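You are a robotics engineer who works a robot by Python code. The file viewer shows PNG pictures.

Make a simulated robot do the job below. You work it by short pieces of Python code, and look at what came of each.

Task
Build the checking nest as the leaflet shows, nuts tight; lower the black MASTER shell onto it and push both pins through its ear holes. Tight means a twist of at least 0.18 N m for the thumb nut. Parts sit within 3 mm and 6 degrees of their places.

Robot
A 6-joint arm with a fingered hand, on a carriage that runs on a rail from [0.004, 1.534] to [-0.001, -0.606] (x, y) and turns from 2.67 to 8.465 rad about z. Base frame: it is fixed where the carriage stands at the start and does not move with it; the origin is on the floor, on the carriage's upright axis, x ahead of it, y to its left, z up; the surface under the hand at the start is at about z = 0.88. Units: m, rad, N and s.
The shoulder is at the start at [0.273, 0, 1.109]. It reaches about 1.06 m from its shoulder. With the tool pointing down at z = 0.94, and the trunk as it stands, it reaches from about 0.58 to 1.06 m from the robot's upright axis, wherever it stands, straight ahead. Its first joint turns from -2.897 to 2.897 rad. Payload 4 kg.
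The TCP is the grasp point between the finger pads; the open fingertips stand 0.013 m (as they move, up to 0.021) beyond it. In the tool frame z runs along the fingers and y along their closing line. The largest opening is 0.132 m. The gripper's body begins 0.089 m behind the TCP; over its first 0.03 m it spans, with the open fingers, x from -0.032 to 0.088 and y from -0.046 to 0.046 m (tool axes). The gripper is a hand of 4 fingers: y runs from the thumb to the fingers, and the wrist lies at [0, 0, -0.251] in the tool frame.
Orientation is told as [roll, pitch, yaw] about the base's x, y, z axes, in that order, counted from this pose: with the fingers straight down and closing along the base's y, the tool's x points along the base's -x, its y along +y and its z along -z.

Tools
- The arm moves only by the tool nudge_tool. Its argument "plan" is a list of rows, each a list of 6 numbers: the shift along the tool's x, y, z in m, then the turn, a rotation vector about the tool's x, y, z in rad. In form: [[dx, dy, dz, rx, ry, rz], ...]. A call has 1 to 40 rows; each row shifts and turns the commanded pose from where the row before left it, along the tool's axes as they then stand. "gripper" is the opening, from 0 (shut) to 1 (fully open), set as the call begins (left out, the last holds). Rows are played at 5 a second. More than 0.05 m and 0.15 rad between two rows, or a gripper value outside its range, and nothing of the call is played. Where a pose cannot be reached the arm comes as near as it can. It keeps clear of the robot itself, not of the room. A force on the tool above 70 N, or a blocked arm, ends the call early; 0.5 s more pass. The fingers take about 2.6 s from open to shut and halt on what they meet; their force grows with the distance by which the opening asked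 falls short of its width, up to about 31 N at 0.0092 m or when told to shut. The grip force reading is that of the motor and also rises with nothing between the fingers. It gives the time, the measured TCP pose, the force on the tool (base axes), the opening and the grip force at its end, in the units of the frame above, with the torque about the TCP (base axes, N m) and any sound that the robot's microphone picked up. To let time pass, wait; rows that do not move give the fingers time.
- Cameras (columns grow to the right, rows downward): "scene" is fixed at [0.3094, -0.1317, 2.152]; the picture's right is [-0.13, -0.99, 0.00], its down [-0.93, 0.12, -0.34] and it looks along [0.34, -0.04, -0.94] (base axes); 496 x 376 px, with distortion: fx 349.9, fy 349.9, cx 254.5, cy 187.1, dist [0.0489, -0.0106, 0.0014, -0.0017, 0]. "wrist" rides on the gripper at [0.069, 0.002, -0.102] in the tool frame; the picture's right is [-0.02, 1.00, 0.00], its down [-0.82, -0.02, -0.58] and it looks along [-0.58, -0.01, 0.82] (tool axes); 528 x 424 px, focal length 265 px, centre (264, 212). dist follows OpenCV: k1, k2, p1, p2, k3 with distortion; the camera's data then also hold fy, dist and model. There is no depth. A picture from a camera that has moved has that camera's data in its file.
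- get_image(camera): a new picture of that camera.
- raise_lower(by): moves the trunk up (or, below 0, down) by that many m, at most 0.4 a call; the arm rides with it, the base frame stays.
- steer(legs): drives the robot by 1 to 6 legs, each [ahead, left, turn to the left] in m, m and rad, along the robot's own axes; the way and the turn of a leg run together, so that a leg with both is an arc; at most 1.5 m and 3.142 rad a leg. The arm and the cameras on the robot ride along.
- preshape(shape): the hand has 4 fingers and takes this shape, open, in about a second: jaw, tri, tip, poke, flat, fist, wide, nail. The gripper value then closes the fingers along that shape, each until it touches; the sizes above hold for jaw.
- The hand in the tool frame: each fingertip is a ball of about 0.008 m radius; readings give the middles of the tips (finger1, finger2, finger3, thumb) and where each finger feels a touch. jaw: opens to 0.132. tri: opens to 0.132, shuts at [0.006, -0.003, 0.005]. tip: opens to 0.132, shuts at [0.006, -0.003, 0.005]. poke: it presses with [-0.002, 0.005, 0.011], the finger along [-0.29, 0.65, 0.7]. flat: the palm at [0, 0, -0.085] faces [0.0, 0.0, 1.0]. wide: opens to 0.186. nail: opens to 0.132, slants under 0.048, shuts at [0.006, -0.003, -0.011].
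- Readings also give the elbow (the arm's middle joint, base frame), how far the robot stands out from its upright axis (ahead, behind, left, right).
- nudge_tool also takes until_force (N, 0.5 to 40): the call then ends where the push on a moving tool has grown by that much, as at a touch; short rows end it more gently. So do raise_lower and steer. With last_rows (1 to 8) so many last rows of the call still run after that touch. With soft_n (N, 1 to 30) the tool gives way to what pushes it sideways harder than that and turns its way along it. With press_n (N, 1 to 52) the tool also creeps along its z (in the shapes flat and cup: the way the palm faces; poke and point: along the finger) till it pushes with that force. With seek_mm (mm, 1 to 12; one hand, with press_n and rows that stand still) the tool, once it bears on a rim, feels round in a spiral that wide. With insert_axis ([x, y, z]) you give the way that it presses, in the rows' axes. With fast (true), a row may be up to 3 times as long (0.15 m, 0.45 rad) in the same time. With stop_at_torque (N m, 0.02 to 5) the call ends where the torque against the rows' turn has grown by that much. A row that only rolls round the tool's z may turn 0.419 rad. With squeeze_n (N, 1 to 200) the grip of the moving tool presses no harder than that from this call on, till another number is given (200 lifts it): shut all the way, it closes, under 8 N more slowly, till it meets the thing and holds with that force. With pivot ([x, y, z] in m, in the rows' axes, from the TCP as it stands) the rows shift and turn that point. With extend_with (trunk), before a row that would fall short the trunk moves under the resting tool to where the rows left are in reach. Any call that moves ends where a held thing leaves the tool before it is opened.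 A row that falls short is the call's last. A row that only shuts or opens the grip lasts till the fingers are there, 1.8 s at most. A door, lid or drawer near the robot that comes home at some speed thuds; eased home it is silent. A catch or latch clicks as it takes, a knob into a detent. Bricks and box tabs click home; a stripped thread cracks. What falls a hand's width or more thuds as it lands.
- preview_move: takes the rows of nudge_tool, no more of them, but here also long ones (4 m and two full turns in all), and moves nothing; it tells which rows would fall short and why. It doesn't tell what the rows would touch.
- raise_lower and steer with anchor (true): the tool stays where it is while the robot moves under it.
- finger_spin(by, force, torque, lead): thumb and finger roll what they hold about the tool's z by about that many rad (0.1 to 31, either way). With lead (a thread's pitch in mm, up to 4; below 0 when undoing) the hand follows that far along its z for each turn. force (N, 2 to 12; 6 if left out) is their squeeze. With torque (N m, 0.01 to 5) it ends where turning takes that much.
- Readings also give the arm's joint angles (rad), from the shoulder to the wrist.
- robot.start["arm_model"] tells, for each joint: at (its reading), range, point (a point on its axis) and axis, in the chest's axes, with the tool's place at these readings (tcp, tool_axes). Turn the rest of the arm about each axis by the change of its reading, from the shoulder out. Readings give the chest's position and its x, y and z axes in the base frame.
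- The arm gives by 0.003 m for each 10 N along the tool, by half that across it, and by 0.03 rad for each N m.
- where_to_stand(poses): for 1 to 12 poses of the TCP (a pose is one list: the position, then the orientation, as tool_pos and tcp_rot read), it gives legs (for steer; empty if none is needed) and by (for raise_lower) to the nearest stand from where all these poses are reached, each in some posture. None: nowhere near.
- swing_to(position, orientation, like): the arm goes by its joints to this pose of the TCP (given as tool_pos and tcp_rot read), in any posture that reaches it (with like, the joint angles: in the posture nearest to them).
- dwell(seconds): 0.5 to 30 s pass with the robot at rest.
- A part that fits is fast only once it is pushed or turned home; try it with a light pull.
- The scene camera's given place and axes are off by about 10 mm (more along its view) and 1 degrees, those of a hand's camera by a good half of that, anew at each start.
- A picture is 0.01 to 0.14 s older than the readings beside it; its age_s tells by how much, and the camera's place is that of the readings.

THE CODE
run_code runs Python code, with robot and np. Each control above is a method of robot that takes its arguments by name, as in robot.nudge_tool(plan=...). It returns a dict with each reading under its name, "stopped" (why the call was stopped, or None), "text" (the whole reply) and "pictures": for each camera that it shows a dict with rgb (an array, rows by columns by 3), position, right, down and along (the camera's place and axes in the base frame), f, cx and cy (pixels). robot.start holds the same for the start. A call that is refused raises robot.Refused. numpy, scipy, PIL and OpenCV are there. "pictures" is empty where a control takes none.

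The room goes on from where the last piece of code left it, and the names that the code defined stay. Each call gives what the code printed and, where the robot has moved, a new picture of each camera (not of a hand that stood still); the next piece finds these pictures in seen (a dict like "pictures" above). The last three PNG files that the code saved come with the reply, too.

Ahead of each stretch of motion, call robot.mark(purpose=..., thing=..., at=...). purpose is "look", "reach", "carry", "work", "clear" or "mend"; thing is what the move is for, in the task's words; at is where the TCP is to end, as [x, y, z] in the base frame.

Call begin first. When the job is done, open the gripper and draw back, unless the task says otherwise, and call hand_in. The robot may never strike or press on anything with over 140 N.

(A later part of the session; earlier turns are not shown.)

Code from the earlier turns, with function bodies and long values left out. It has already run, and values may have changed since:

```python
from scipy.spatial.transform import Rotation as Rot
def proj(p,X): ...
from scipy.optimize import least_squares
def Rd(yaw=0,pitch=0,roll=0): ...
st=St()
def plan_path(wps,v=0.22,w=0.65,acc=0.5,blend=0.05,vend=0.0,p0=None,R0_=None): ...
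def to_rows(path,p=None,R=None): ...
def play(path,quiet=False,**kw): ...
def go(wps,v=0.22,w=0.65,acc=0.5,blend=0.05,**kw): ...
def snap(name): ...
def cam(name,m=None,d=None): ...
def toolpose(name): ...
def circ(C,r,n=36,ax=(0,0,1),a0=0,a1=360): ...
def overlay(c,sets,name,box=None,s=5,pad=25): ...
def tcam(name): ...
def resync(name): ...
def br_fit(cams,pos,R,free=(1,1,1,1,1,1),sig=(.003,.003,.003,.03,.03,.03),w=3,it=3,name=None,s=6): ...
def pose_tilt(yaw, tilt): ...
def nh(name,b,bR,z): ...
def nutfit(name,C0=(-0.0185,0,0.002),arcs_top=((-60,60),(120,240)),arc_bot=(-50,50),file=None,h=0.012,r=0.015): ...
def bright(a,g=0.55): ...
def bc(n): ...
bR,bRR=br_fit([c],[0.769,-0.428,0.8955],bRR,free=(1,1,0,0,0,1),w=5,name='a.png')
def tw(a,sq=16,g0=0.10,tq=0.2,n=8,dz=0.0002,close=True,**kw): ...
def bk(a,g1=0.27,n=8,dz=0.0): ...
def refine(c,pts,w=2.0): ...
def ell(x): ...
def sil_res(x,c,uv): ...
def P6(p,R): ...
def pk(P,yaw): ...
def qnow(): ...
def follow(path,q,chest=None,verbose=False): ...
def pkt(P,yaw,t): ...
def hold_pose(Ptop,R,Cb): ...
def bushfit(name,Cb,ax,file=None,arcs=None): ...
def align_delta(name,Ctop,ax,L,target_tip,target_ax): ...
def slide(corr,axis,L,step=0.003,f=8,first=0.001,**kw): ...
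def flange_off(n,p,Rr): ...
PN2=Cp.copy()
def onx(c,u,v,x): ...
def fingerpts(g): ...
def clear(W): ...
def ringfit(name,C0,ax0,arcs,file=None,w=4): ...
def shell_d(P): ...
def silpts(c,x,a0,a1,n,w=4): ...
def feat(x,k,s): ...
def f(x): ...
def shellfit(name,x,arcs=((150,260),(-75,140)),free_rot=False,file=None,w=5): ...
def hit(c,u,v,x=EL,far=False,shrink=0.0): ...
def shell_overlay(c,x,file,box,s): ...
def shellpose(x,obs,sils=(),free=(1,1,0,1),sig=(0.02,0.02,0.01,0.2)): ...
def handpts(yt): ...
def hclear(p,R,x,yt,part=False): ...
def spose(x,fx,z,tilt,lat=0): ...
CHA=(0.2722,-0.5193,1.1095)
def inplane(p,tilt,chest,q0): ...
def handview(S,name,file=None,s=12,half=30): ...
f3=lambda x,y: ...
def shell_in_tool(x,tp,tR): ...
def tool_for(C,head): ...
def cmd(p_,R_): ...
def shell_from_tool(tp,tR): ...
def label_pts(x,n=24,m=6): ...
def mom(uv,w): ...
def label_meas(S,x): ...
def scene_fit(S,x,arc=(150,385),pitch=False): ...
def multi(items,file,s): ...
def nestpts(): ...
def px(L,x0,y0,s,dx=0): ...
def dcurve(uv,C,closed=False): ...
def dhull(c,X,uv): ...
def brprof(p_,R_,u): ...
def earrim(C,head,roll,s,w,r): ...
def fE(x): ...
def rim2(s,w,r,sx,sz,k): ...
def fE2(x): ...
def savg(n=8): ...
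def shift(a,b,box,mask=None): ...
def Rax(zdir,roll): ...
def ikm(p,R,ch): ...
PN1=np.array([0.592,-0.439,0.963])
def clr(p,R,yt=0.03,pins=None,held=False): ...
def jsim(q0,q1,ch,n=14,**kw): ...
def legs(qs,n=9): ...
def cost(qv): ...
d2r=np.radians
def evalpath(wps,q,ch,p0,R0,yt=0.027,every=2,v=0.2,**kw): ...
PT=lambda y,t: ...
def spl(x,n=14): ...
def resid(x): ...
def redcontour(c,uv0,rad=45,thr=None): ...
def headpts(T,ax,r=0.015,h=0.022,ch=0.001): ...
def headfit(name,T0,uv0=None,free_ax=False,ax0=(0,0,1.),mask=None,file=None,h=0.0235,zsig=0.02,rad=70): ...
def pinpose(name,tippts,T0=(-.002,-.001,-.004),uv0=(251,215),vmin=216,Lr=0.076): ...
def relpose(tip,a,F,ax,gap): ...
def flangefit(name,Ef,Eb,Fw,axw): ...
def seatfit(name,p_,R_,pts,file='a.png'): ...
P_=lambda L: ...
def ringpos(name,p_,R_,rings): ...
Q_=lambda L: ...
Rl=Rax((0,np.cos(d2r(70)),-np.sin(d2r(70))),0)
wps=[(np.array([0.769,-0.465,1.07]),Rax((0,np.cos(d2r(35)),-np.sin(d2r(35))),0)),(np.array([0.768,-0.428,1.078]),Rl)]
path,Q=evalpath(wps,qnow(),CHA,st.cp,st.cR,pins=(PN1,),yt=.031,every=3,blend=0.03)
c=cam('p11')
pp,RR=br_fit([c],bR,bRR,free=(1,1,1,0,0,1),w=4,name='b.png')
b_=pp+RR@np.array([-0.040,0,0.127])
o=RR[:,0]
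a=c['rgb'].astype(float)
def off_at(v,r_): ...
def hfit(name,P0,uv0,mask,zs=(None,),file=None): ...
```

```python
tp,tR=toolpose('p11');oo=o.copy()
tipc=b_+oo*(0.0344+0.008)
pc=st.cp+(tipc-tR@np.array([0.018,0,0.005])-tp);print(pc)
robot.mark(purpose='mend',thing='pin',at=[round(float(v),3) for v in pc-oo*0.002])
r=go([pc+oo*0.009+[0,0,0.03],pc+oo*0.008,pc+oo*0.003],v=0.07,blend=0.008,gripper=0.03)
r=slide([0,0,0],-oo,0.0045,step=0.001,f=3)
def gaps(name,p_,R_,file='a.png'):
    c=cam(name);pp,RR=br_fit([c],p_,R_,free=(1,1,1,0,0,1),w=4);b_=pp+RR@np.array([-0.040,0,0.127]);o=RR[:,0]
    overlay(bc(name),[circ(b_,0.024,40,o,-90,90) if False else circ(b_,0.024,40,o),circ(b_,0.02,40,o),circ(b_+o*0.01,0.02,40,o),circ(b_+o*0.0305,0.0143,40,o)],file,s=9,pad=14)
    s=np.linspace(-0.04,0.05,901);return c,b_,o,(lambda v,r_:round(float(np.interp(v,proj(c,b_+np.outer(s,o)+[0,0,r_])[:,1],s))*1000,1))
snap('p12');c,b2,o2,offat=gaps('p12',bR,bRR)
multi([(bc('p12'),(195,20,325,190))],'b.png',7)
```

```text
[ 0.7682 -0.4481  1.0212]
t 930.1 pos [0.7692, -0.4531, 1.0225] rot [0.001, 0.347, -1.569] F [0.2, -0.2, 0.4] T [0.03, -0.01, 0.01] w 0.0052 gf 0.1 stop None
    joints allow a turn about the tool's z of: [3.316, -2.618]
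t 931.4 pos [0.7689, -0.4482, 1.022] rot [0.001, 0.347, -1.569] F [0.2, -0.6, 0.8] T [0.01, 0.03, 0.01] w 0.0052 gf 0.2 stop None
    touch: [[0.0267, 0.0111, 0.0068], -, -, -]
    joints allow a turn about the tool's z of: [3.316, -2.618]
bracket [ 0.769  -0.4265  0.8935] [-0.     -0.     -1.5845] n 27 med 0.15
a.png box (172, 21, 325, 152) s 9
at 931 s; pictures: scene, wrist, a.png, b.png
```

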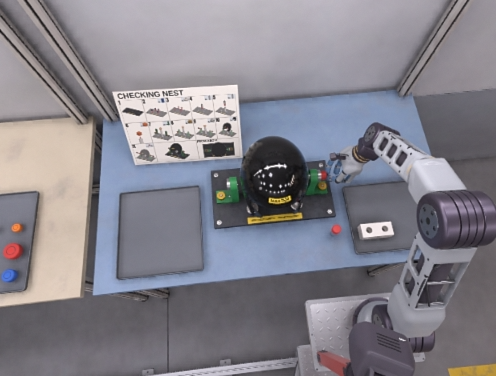

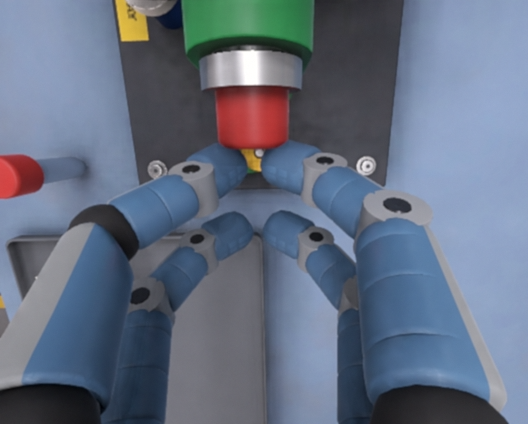

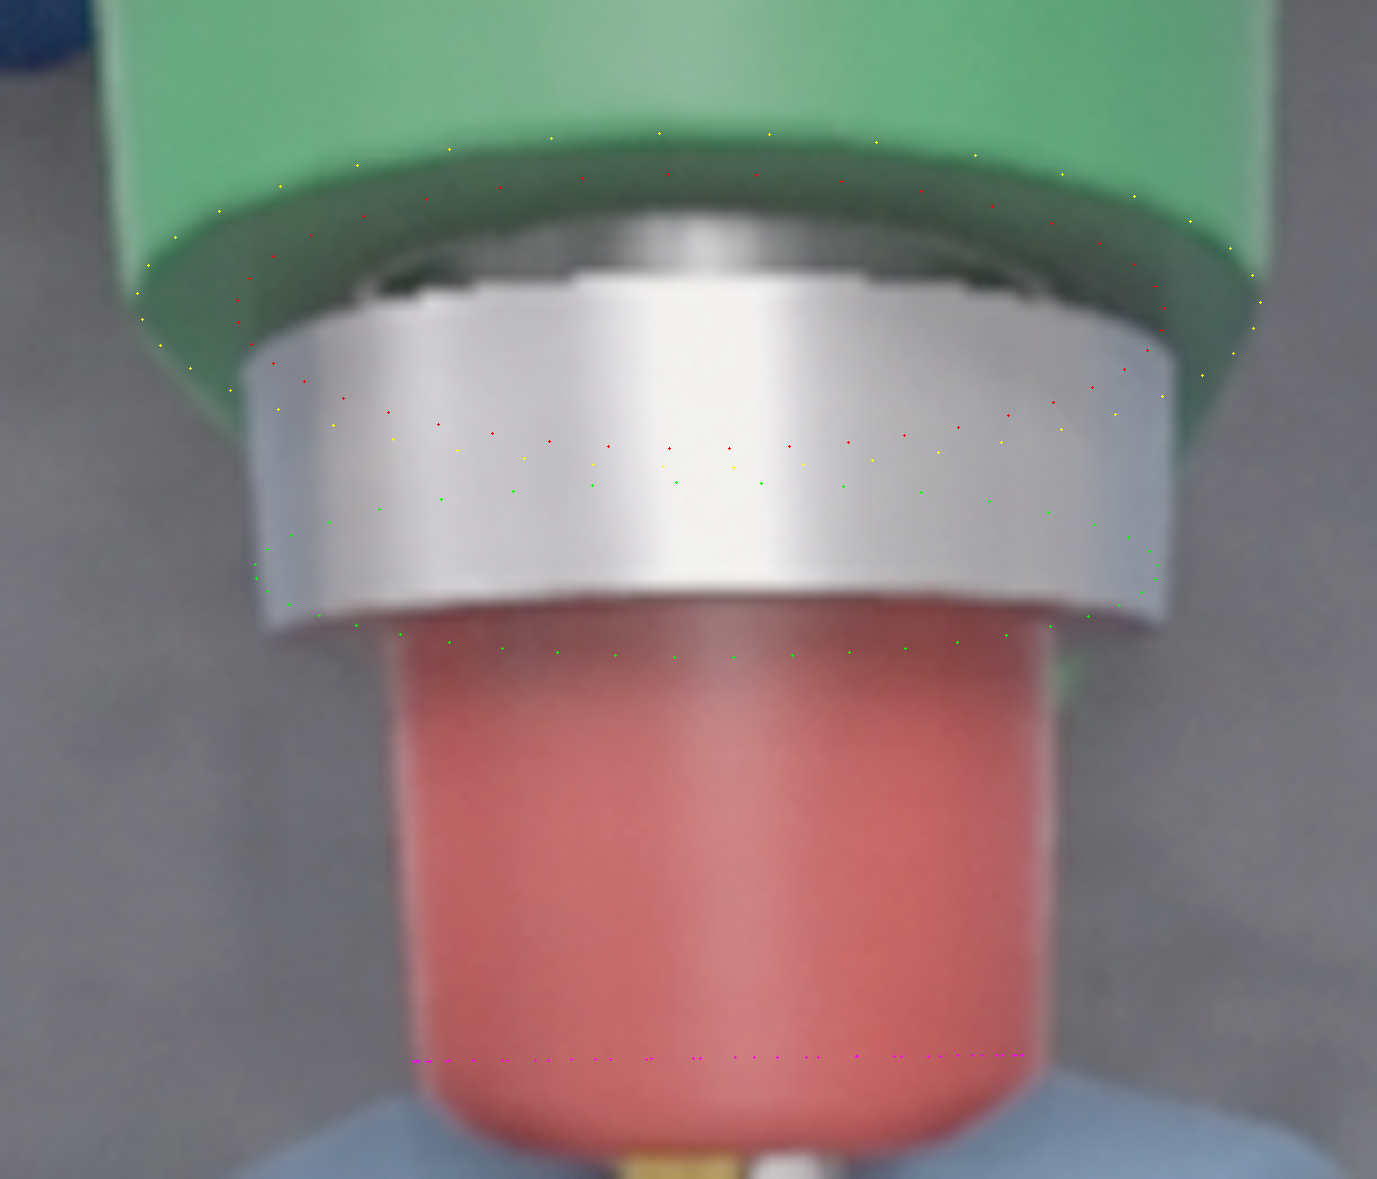

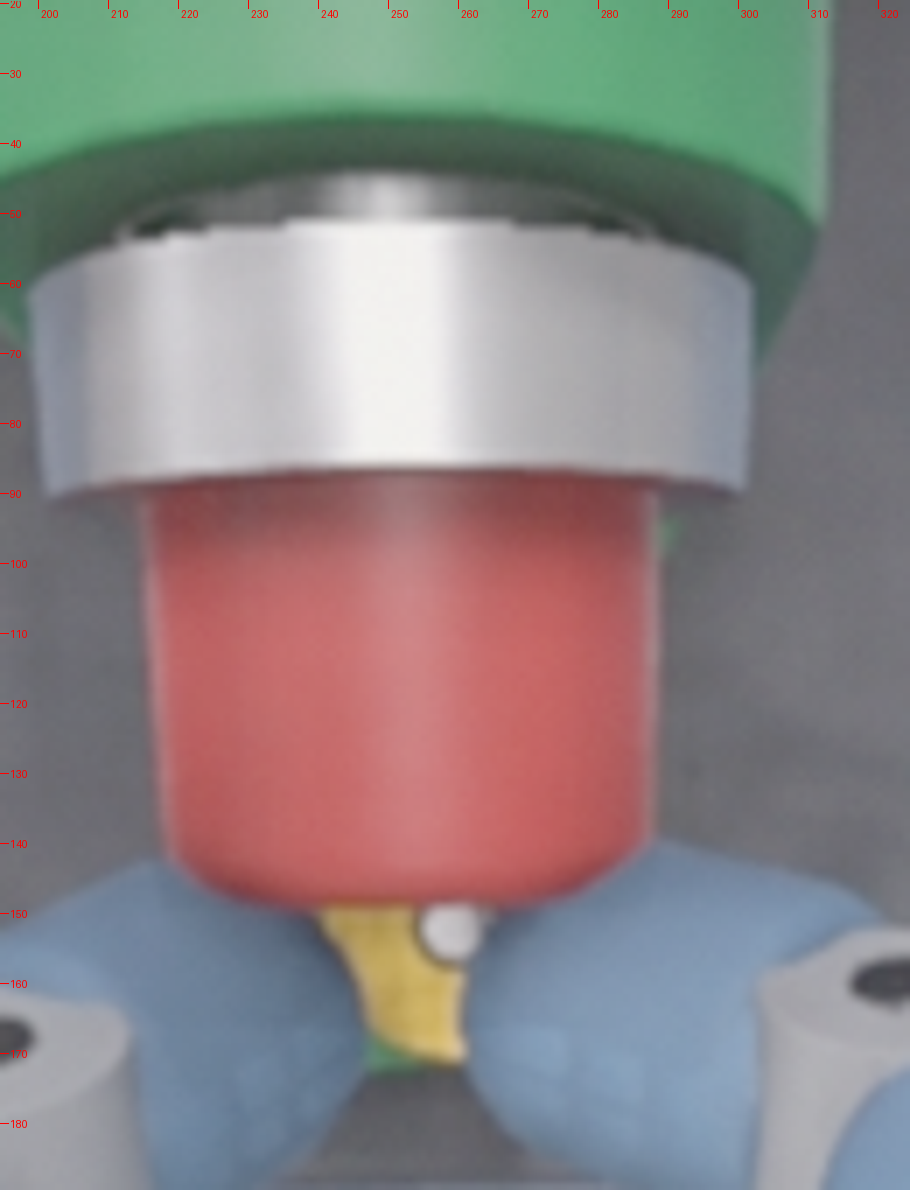

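```python
r=slide([0,0,0],-oo,0.0036,step=0.0009,f=3,first=0.0009)
snap('p13');c,b2,o2,offat=gaps('p13',bR,bRR)
```

```text
t 933.1 pos [0.7697, -0.4462, 1.0226] rot [0.001, 0.347, -1.569] F [-0.6, -0.9, -1.2] T [-0.01, 0.01, 0.0] w 0.0052 gf 0.0 stop stopped in row 5: the force on the tool changed by as much as was asked; the commanded pose now lies on the row's line, as far along as the tool got
    touch: [[0.0238, 0.01, 0.0121], -, -, -]
    joints allow a turn about the tool's z of: [3.316, -2.618]
    stopped in row 5: the force on the tool changed by as much as was asked; the commanded pose now lies on the row's line, as far along as the tool got
bracket [ 0.7688 -0.4284  0.8957] [-0.     -0.     -1.5896] n 25 med 0.05
a.png box (174, 28, 326, 157) s 9
at 933 s; pictures: scene, wrist, a.png
```

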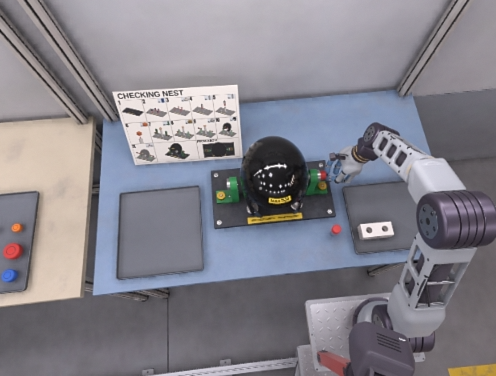

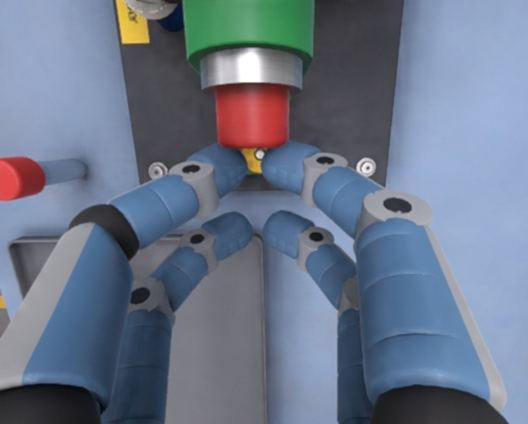

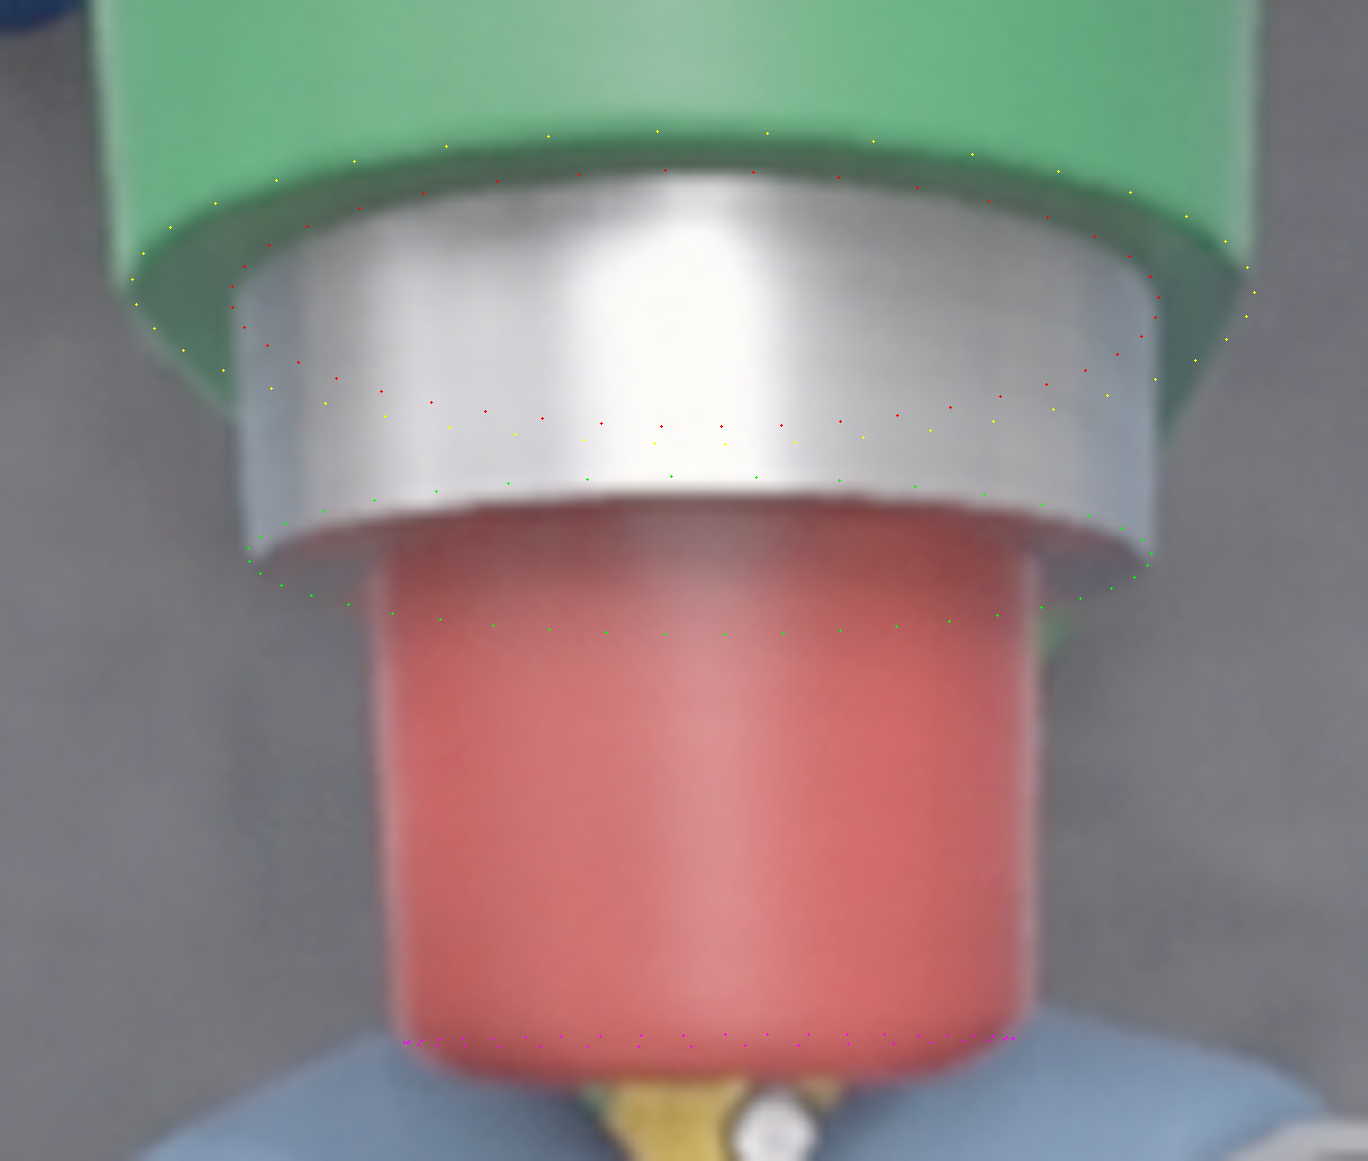

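```python
PN1=np.array([0.589,-0.438,0.961])
wps=[(st.cp+oo*0.012,st.cR),(np.array([0.755,-0.475,1.06]),pose_tilt(d2r(-80),d2r(-12))if False else Rd(d2r(-80))@Rot.from_rotvec([0,d2r(14),0]).as_matrix()),(np.array([0.589,-0.438,1.045]),Rd(0))]
path,Q=evalpath(wps,qnow(),CHA,st.cp,st.cR,pins=(PN1,),yt=.031,every=2,blend=0.03)
pv=robot.preview_move(plan=to_rows(path+plan_path([(np.array([0.589,-0.438,0.957]),Rd(0)),(np.array([0.589,-0.438,1.0]),Rd(0)),(np.array([0.56,-0.438,1.04]),Rd(0))],p0=path[-1][0],R0_=Rd(0))))['text'];print(pv)
CHB=(0.2722,-0.06,1.1095)
RiL=Rax((-0.0014,-1,0),0)
q0=ikm(np.array([0.56,0.02,1.04]),Rd(0),CHB)[0]
wl=[(np.array([0.66,0.06,1.06]),Rd(d2r(45))@Rot.from_rotvec([0,d2r(30),0]).as_matrix()),(np.array([0.755,0.05,1.035]),Rd(d2r(84))@Rot.from_rotvec([0,d2r(80),0]).as_matrix()),(np.array([0.7705,0.022,1.0245]),RiL)]
_=evalpath(wl,q0,CHB,np.array([0.56,0.02,1.04]),Rd(0),pins=(),held=True,yt=.012,every=2)
for y in np.arange(-0.44,0.03,0.06): print(round(y,2),(clr(np.array([0.56,y,1.04]),Rd(0),yt=.012,pins=(),held=True)*1000).round(0))
```

```text
{'err': np.float64(0.0), 'marg': [2.61, 1.45, 0.19, 2.41, 1.03, 1.68], 'step': np.float64(0.1), 'j5min': np.float64(0.78)} 15
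   [ 0.77  -0.455  1.023] [ 0.04  0.39  1.94  0.46  0.89 -0.35] [ 74.  29. 133. 121.]
   [ 0.753 -0.473  1.056] [ 0.03  0.32  1.92  0.29  0.98 -0.38] [ 90.  41. 136. 156.]
   [ 0.724 -0.468  1.057] [-0.01  0.26  1.99  0.24  0.97 -0.58] [ 79.  35. 114. 157.]
   [ 0.694 -0.461  1.054] [-0.05  0.21  2.07  0.19  0.93 -0.76] [ 70.  47.  93. 154.]
   [ 0.664 -0.455  1.052] [-0.1   0.15  2.15  0.13  0.9  -0.93] [ 71.  57.  78. 152.]
   [ 0.634 -0.448  1.049] [-0.15  0.09  2.24  0.08  0.85 -1.1 ] [ 76.  80.  70. 151.]
   [ 0.604 -0.441  1.046] [-0.22  0.02  2.33  0.03  0.81 -1.25] [ 84. 112.  66. 150.]
   [ 0.589 -0.438  1.045] [-0.25 -0.02  2.37 -0.    0.78 -1.32] [ 93. 129.  66. 149.]
   [ 0.589 -0.438  1.045] [-0.25 -0.02  2.37 -0.    0.78 -1.32] [ 93. 129.  66. 149.]
every row is in reach
fingertips at the last pose, as now bent (base frame): [[0.542, -0.427, 1.035], [0.578, -0.428, 1.035], [0.578, -0.448, 1.035], [0.542, -0.449, 1.035]]
{'err': np.float64(0.0), 'marg': [2.26, 1.11, 0.14, 1.81, 0.14, 0.93], 'step': np.float64(0.1), 'j5min': np.float64(0.78)} 20
   [0.563 0.021 1.041] [-0.27 -0.05  2.43 -0.    0.78 -1.32] [ 159.  176. 1000.   80.]
   [0.586 0.03  1.045] [-0.3   0.06  2.29 -0.03  0.93 -1.45] [ 154.  154. 1000.   85.]
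   [0.613 0.041 1.051] [-0.34  0.19  2.13 -0.08  1.1  -1.59] [ 156.  138. 1000.   92.]
   [0.639 0.052 1.056] [-0.38  0.31  1.97 -0.14  1.26 -1.74] [ 159.  135. 1000.  101.]
   [0.664 0.059 1.058] [-0.43  0.43  1.83 -0.22  1.41 -1.86] [ 166.  135. 1000.  108.]
   [0.686 0.057 1.053] [-0.49  0.56  1.72 -0.37  1.55 -1.89] [ 157.  120. 1000.  112.]
   [0.708 0.055 1.047] [-0.54  0.67  1.65 -0.52  1.67 -1.94] [ 136.   93. 1000.  117.]
   [0.73  0.053 1.042] [-0.58  0.78  1.6  -0.68  1.76 -2.  ] [ 117.   68. 1000.  123.]
   [0.751 0.049 1.036] [-0.61  0.87  1.58 -0.85  1.83 -2.07] [ 103.   49. 1000.  126.]
   [0.768 0.026 1.026] [-0.59  0.94  1.63 -1.03  1.86 -2.05] [  76.   27. 1000.   97.]
   [0.77  0.022 1.024] [-0.59  0.95  1.64 -1.05  1.87 -2.04] [  72.   25. 1000.   89.]
-0.44 [ 119.  161. 1000.   79.]
-0.38 [  83.  157. 1000.   79.]
-0.32 [  61.  160. 1000.   79.]
-0.26 [  57.  177. 1000.   79.]
-0.2 [  56.  172. 1000.   79.]
-0.14 [  65.  159. 1000.   79.]
-0.08 [  92.  158. 1000.   79.]
-0.02 [ 131.  166. 1000.   79.]
at 933 s; pictures: scene, wrist
```

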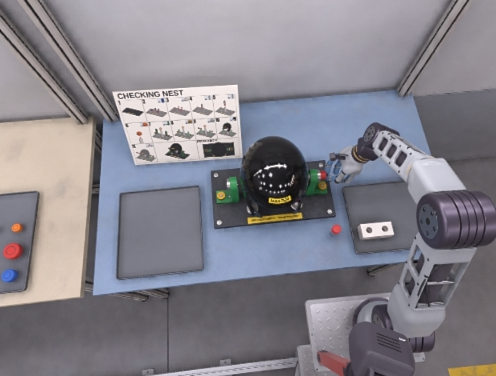

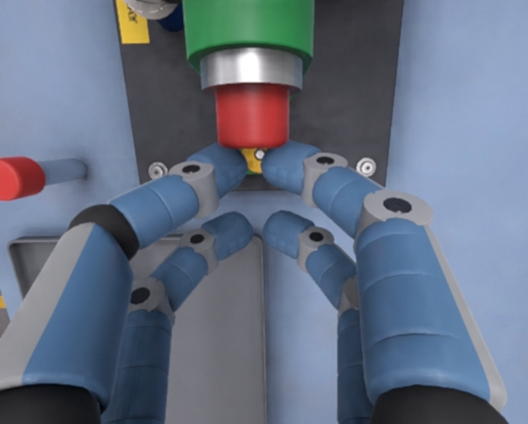

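```python
robot.mark(purpose='clear',thing='pin',at=[0.769,-0.457,1.023])
p0=st.cp.copy();r=play([(p0+oo*d,st.cR) for d in(0.001,0.003,0.007,0.011)])
snap('p14');c,b2,o2,offat=gaps('p14',bR,bRR)
```

```text
t 934.3 pos [0.7674, -0.4592, 1.0229] rot [0.001, 0.35, -1.57] F [1.1, 0.1, 0.5] T [-0.01, -0.01, -0.03] w 0.0053 gf 0.0 stop None
    joints allow a turn about the tool's z of: [3.316, -2.618]
bracket [ 0.7697 -0.4278  0.8944] [-0.     -0.     -1.5878] n 41 med 0.18
a.png box (172, 0, 328, 131) s 9
at 934 s; pictures: scene, wrist, a.png
```

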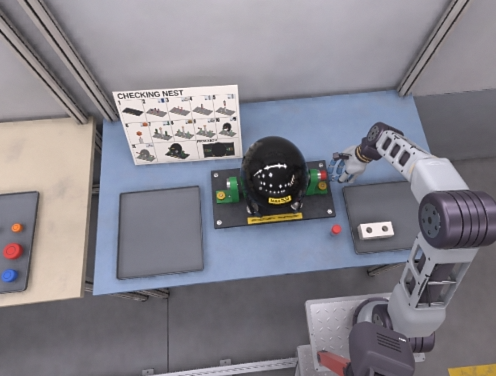

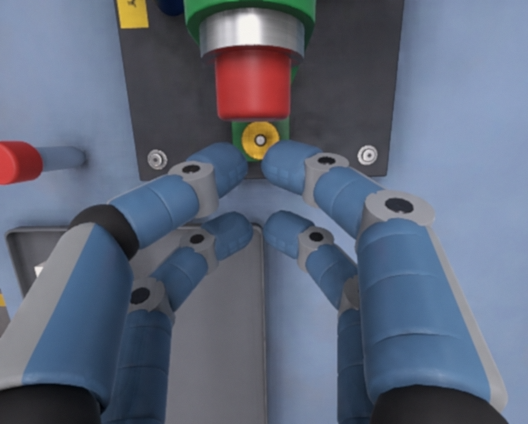

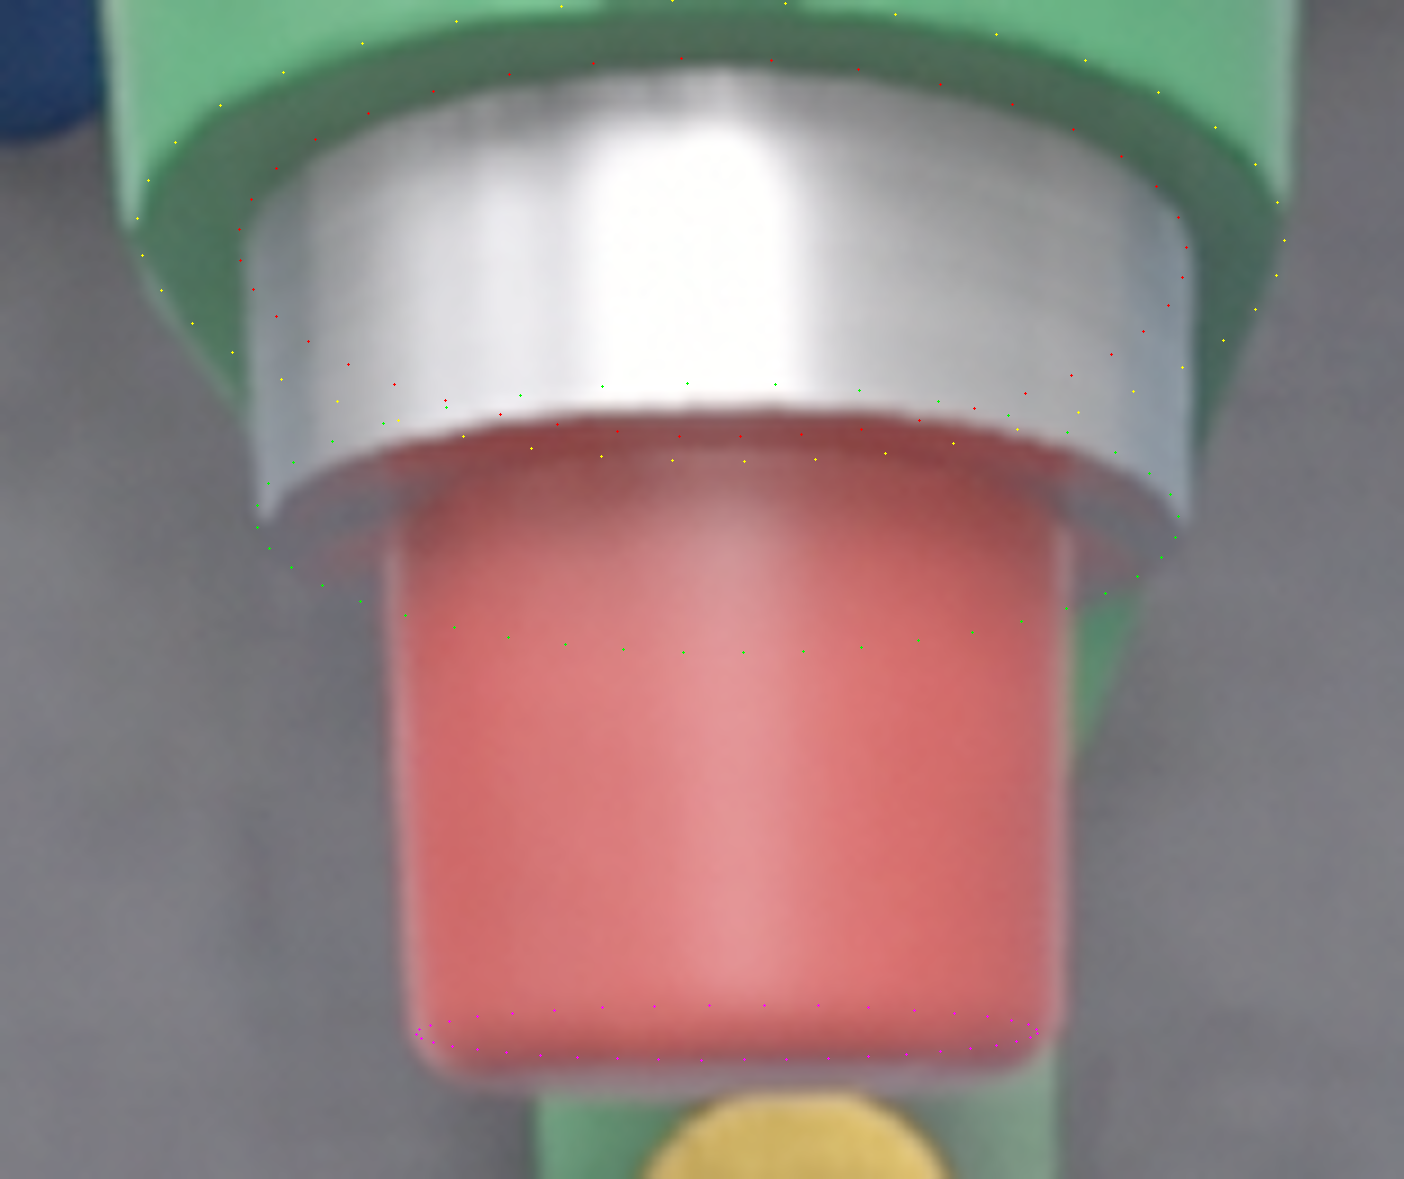

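```python
robot.mark(purpose='reach',thing='pin',at=[0.589,-0.438,1.03])
r=go([(np.array([0.755,-0.475,1.06]),Rd(d2r(-80))@Rot.from_rotvec([0,d2r(14),0]).as_matrix()),(np.array([0.589,-0.438,1.03]),Rd(0))],v=0.22,w=0.7,blend=0.03,gripper=0.25)
snap('q1');tc=tcam('q1');uv=proj(tc,[0,0,0.069])[0]
T,a=headfit('q1',np.array([0,0,0.069]),uv,file='a.png');tp,tR=toolpose('q1');print(tp+tR@T)
```

```text
t 937.6 pos [0.5896, -0.4371, 1.0274] rot [-0.005, -0.002, 0.004] F [-0.5, -0.1, 0.2] T [0.02, -0.01, 0.02] w 0.047 gf 0.0 stop None
    joints allow a turn about the tool's z of: [4.189, -1.571]
q1 head top in tool [-0.0054 -0.0017  0.0697] axis [-0.  0.  1.] med 0.08 60
a.png box (219, 95, 293, 189) s 8
[ 0.5927 -0.4378  0.9596]
at 938 s; pictures: scene, wrist, a.png
```

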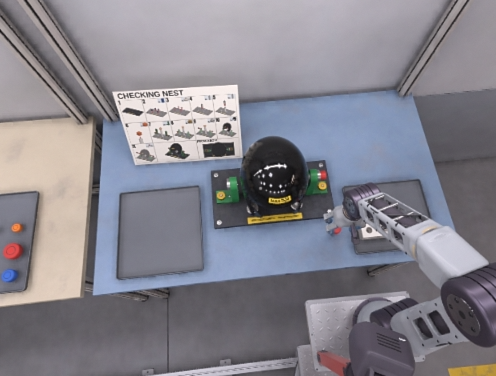

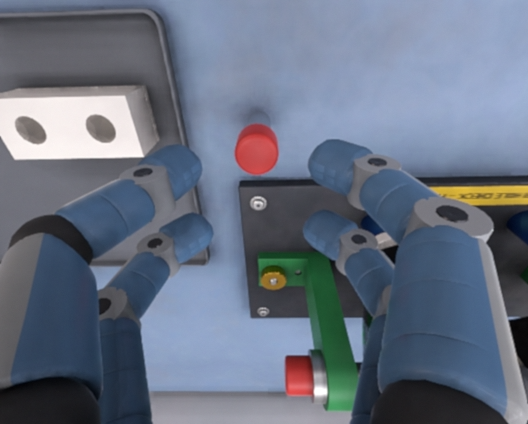

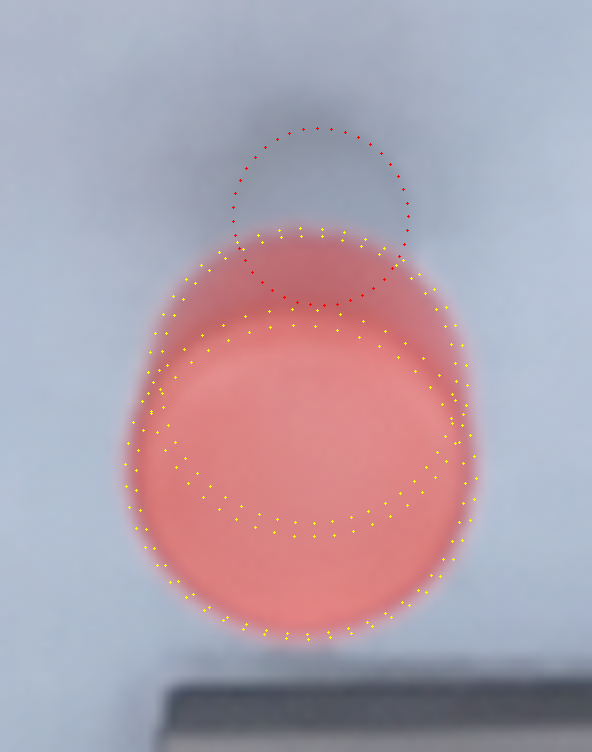

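```python
tgt=st.cp+st.cR@np.array([-0.0033,-0.0017,0.0737]);print(tgt)
robot.mark(purpose='reach',thing='pin',at=[round(float(v),3) for v in tgt])
r=go([np.r_[tgt[:2],1.0],tgt],v=0.12,blend=0.012)
snap('q2');T,a=headfit('q2',np.array([0,0,-0.004]),file='a.png')
```

```text
[ 0.5923 -0.4397  0.9563]
t 938.9 pos [0.5923, -0.4405, 0.9555] rot [-0.005, 0.0, 0.004] F [0.5, 0.3, 0.0] T [-0.03, -0.01, 0.0] w 0.047 gf 0.1 stop None
    joints allow a turn about the tool's z of: [4.363, -1.571]
q2 head top in tool [-0.0014  0.0018 -0.0044] axis [-0.  0.  1.] med 0.16 60
a.png box (209, 119, 307, 253) s 8
at 939 s; pictures: scene, wrist, a.png
```

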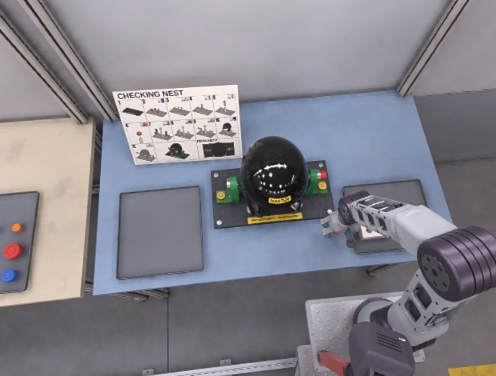

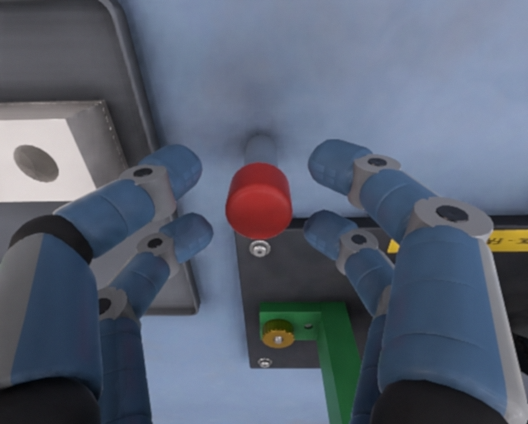

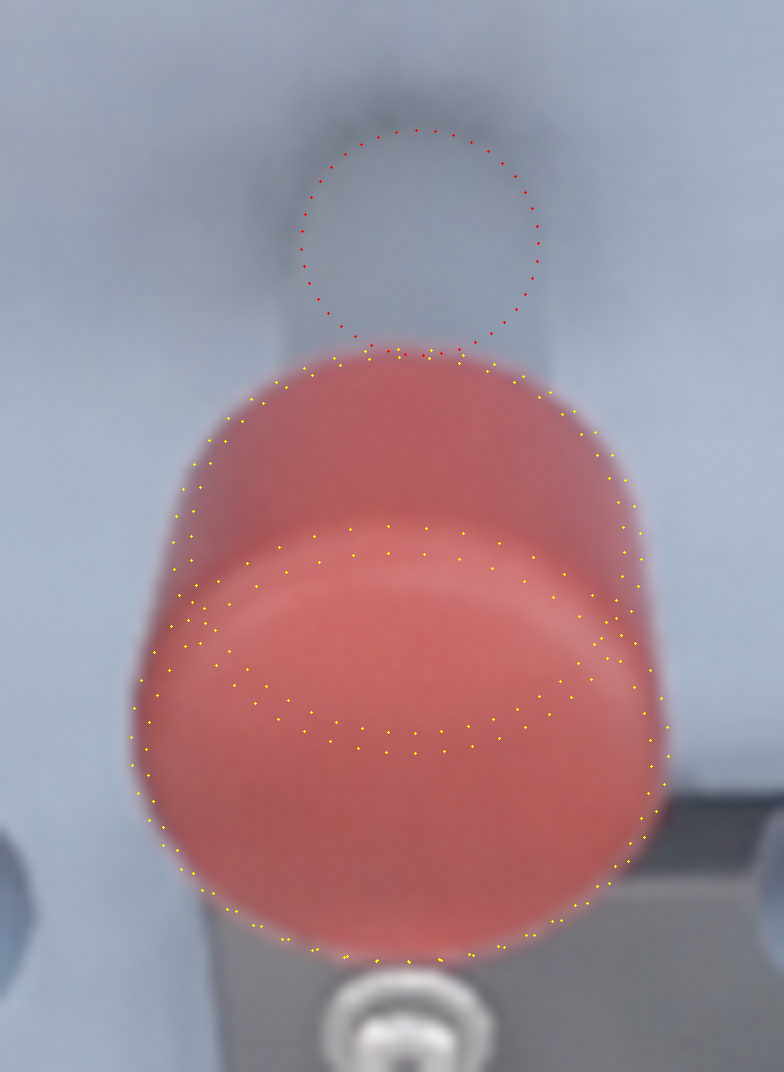

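```python
p0=st.cp+st.cR@np.array([0.0,0.0012,0])
r=play([(p0,st.cR)]*9,gripper=0.0,squeeze_n=8)
print(r['fingertips'])
snap('q3');T,a=headfit('q3',np.array([0,0,-0.004]),uv0=(255,212),file='a.png',free_ax=True,mask=lambda E:(E[:,1]>212))
```

```text
t 941.2 pos [0.5922, -0.4398, 0.9569] rot [-0.005, 0.0, 0.004] F [-0.3, -0.3, -0.4] T [-0.02, -0.03, 0.0] w 0.0075 gf 5.7 stop None
    mean force: [-0.05, -0.03, 0.15]
    touch: [[0.0135, 0.009, 0.0062], [-0.0119, 0.0072, 0.0061], [-0.0118, -0.006, 0.0055], -]
    joints allow a turn about the tool's z of: [4.363, -1.571]
[[0.0171, 0.0138, 0.0047], [-0.0183, 0.0112, 0.0059], [-0.018, -0.0094, 0.006], [0.0177, -0.0132, 0.0051]]
q3 head top in tool [-0.0001  0.0012 -0.0052] axis [-0.0378  0.0101  0.9992] med 0.08 29
a.png box (208, 122, 305, 253) s 8
at 941 s; pictures: scene, wrist, a.png
```

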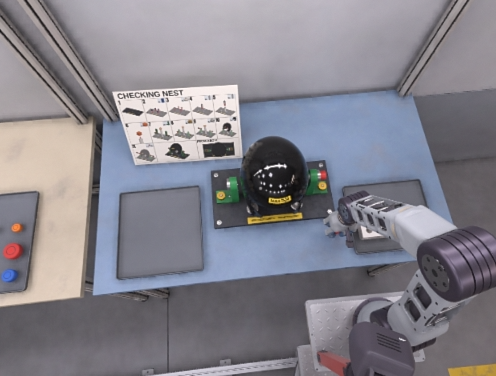

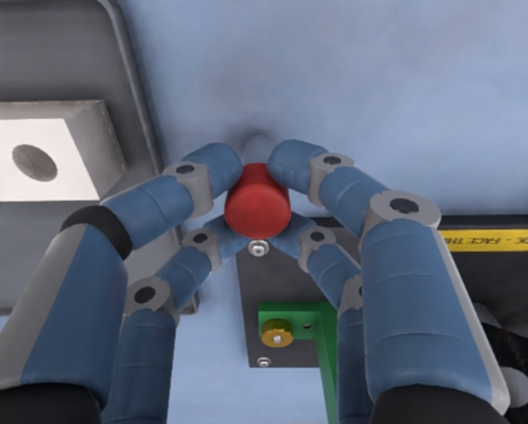

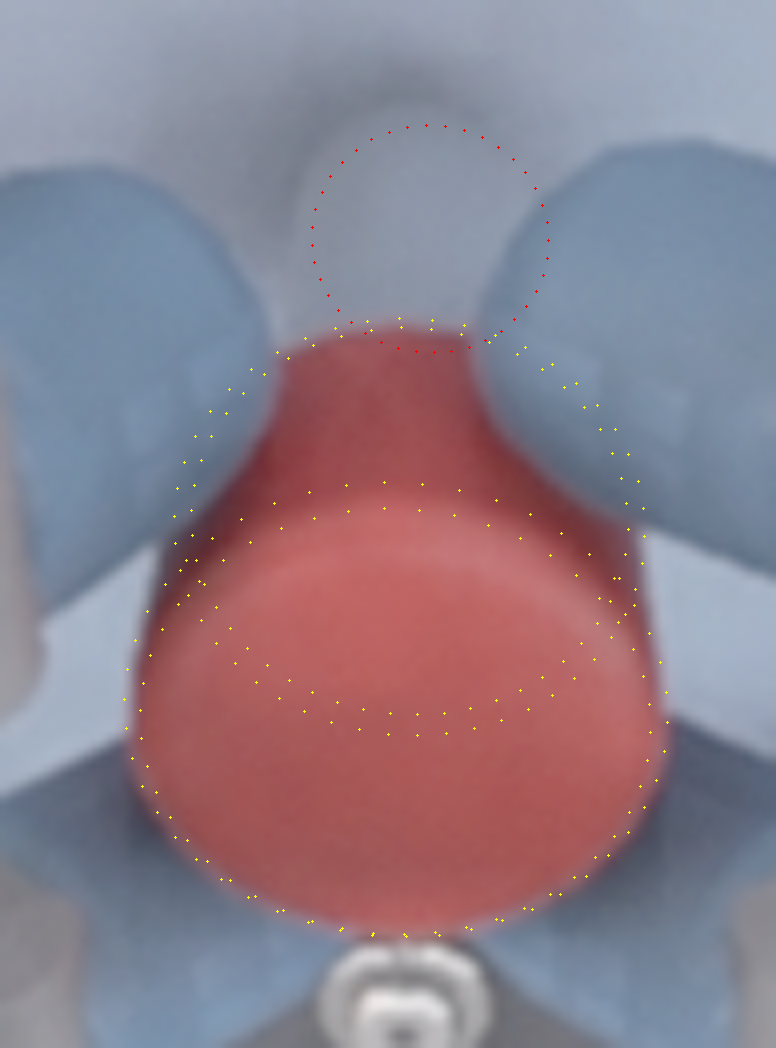

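```python
robot.mark(purpose='carry',thing='pin',at=[0.562,-0.439,1.03])
p0=st.cp.copy()
r=play([(p0,st.cR)]+plan_path([p0+[0,0,0.035],np.array([0.562,p0[1],1.03])],v=0.1,blend=0.015))
print(r['fingertips'])
snap('q4');T,a=headfit('q4',np.array([0,0,-0.004]),uv0=(255,212),free_ax=True,mask=lambda E:(E[:,1]>212))
multi([(bc('q3'),(200,115,315,255)),(bc('q4'),(200,115,315,255))],'a.png',7)
```

```text
t 943.0 pos [0.5611, -0.4385, 1.0303] rot [-0.005, -0.002, 0.004] F [0.1, -0.2, 0.4] T [-0.01, 0.0, -0.01] w 0.0047 gf 7.9 stop None
    touch: [[0.0145, 0.0065, 0.0054], [-0.0138, 0.0036, 0.0047], [-0.0138, -0.0042, 0.0035], [0.0135, -0.0072, 0.0048]]
    joints allow a turn about the tool's z of: [4.189, -1.571]
[[0.0178, 0.0102, 0.0039], [-0.0177, 0.0061, 0.0038], [-0.0184, -0.0069, 0.0042], [0.0194, -0.0104, 0.0049]]
q4 head top in tool [-0.0022 -0.0002 -0.0043] axis [ 0.0042 -0.0098  0.9999] med 0.07 29
at 943 s; pictures: scene, wrist, a.png
```

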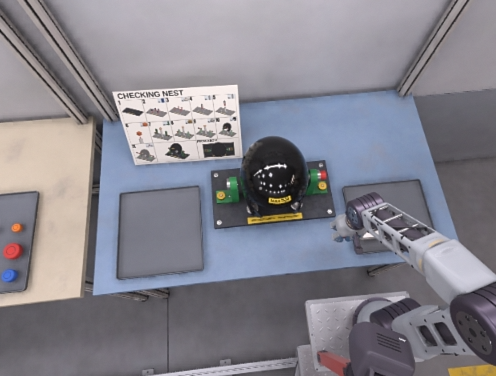

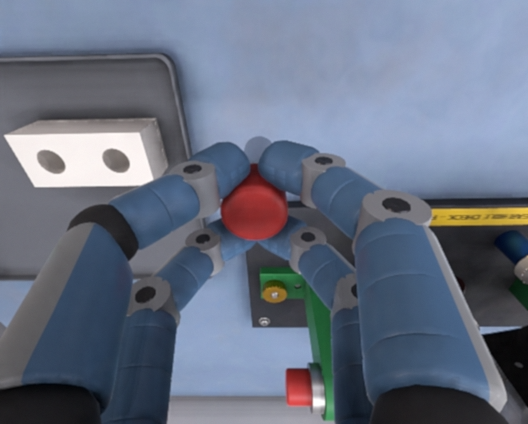

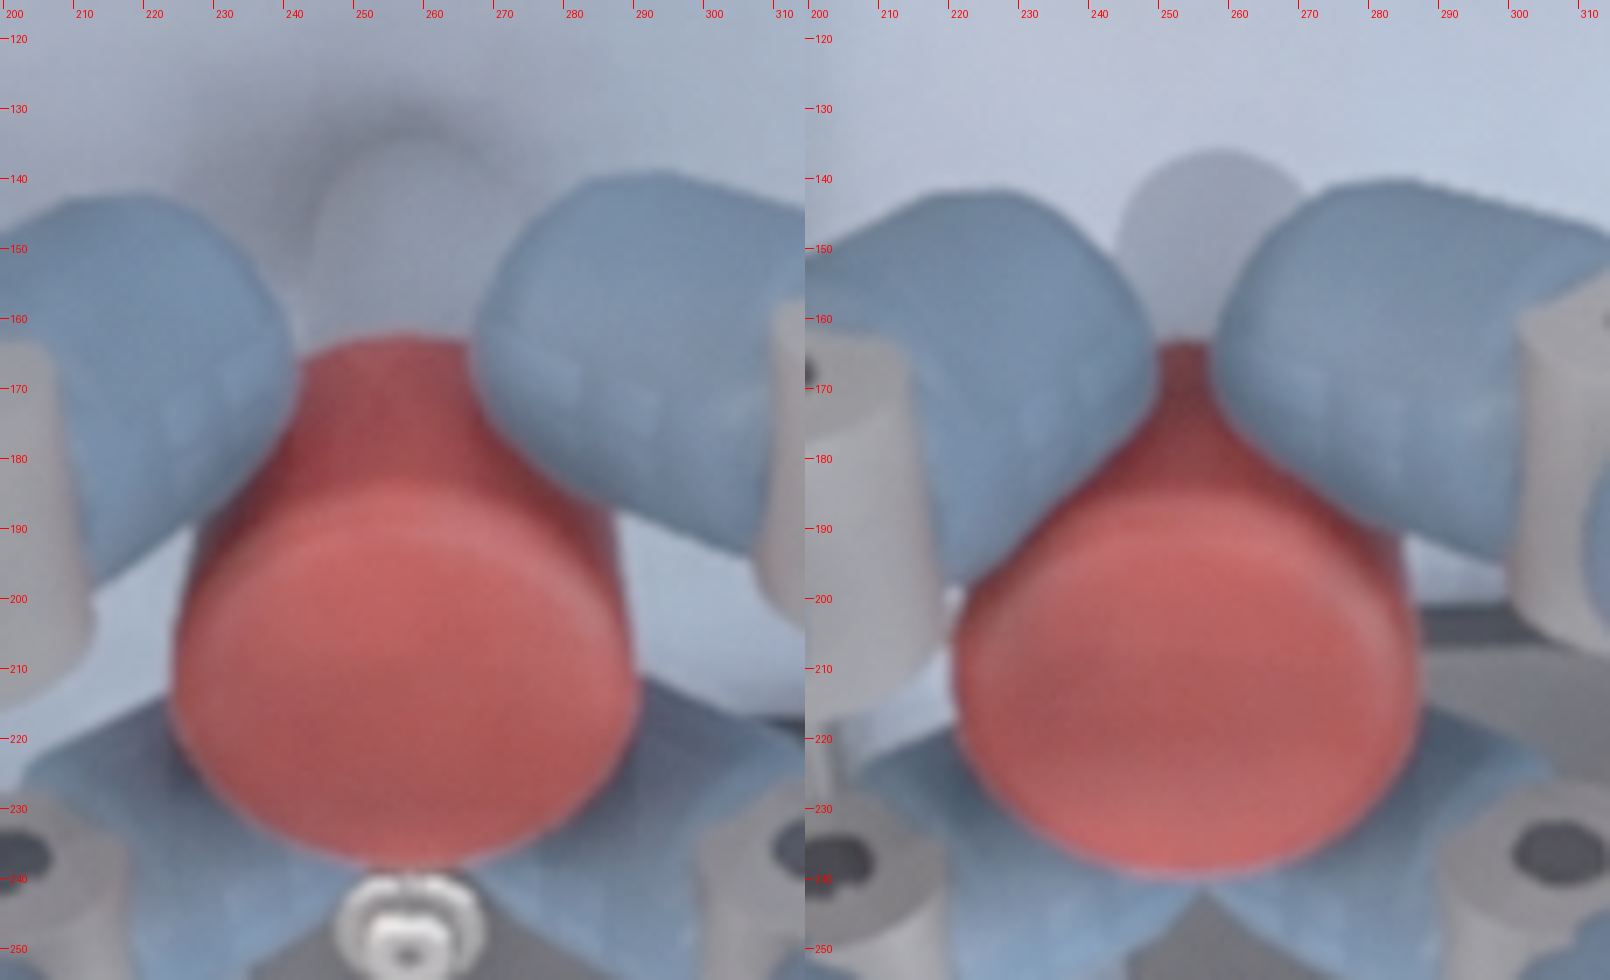

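```python
robot.mark(purpose='carry',thing='pin',at=[0.562,0.021,1.03])
r=robot.steer(legs=[[0.0,0.46,0.0]]);st.last=r;print(r['text'])
snap('q5');resync('q5');print(st.cp,st.cR)
multi([(bc('q4'),(200,115,315,255)),(bc('q5'),(200,115,315,255))],'a.png',7)
```

```text
clock: 945.9
tool_pos: [0.5632, 0.0255, 1.0305]
tcp_rot: [-0.003, 0.0, -0.005]
contact_force: [0.6, -0.1, -0.4]
torque: [-0.01, 0.01, 0.0]
grip_width: 0.0047
finger_force: 7.9
shape: wide
fingertips: [[0.0178, 0.0102, 0.0039], [-0.0177, 0.0061, 0.0038], [-0.0184, -0.0069, 0.0042], [0.0194, -0.0104, 0.0049]]
touch: [[0.0144, 0.0067, 0.0051], [-0.0136, 0.0038, 0.0052], [-0.0137, -0.0037, 0.0038], [0.014, -0.0072, 0.0056]]
joint angles: [-0.283, -0.047, 0.0, 2.459, -0.005, 0.731, -1.297]
elbow: [0.2904, -0.045, 1.5361]
trunk travel left (down, up): [-0.425, 0.203]
robot x, y, heading: [0.0018, -0.0506, -0.02]
stands out: [0.621, 0.3, 1.812, 0.792]
chest position: [0.2717, -0.0505, 1.109]
chest axes: [[0.9998, -0.0181, 0.0], [0.0181, 0.9998, 0.0], [0.0, 0.0, 1.0]]
[0.5621 0.0256 1.0298] [[-1.      0.0057 -0.0007]
 [ 0.0057  1.     -0.0031]
 [ 0.0007 -0.0031 -1.    ]]
at 946 s; pictures: scene, wrist, a.png
```

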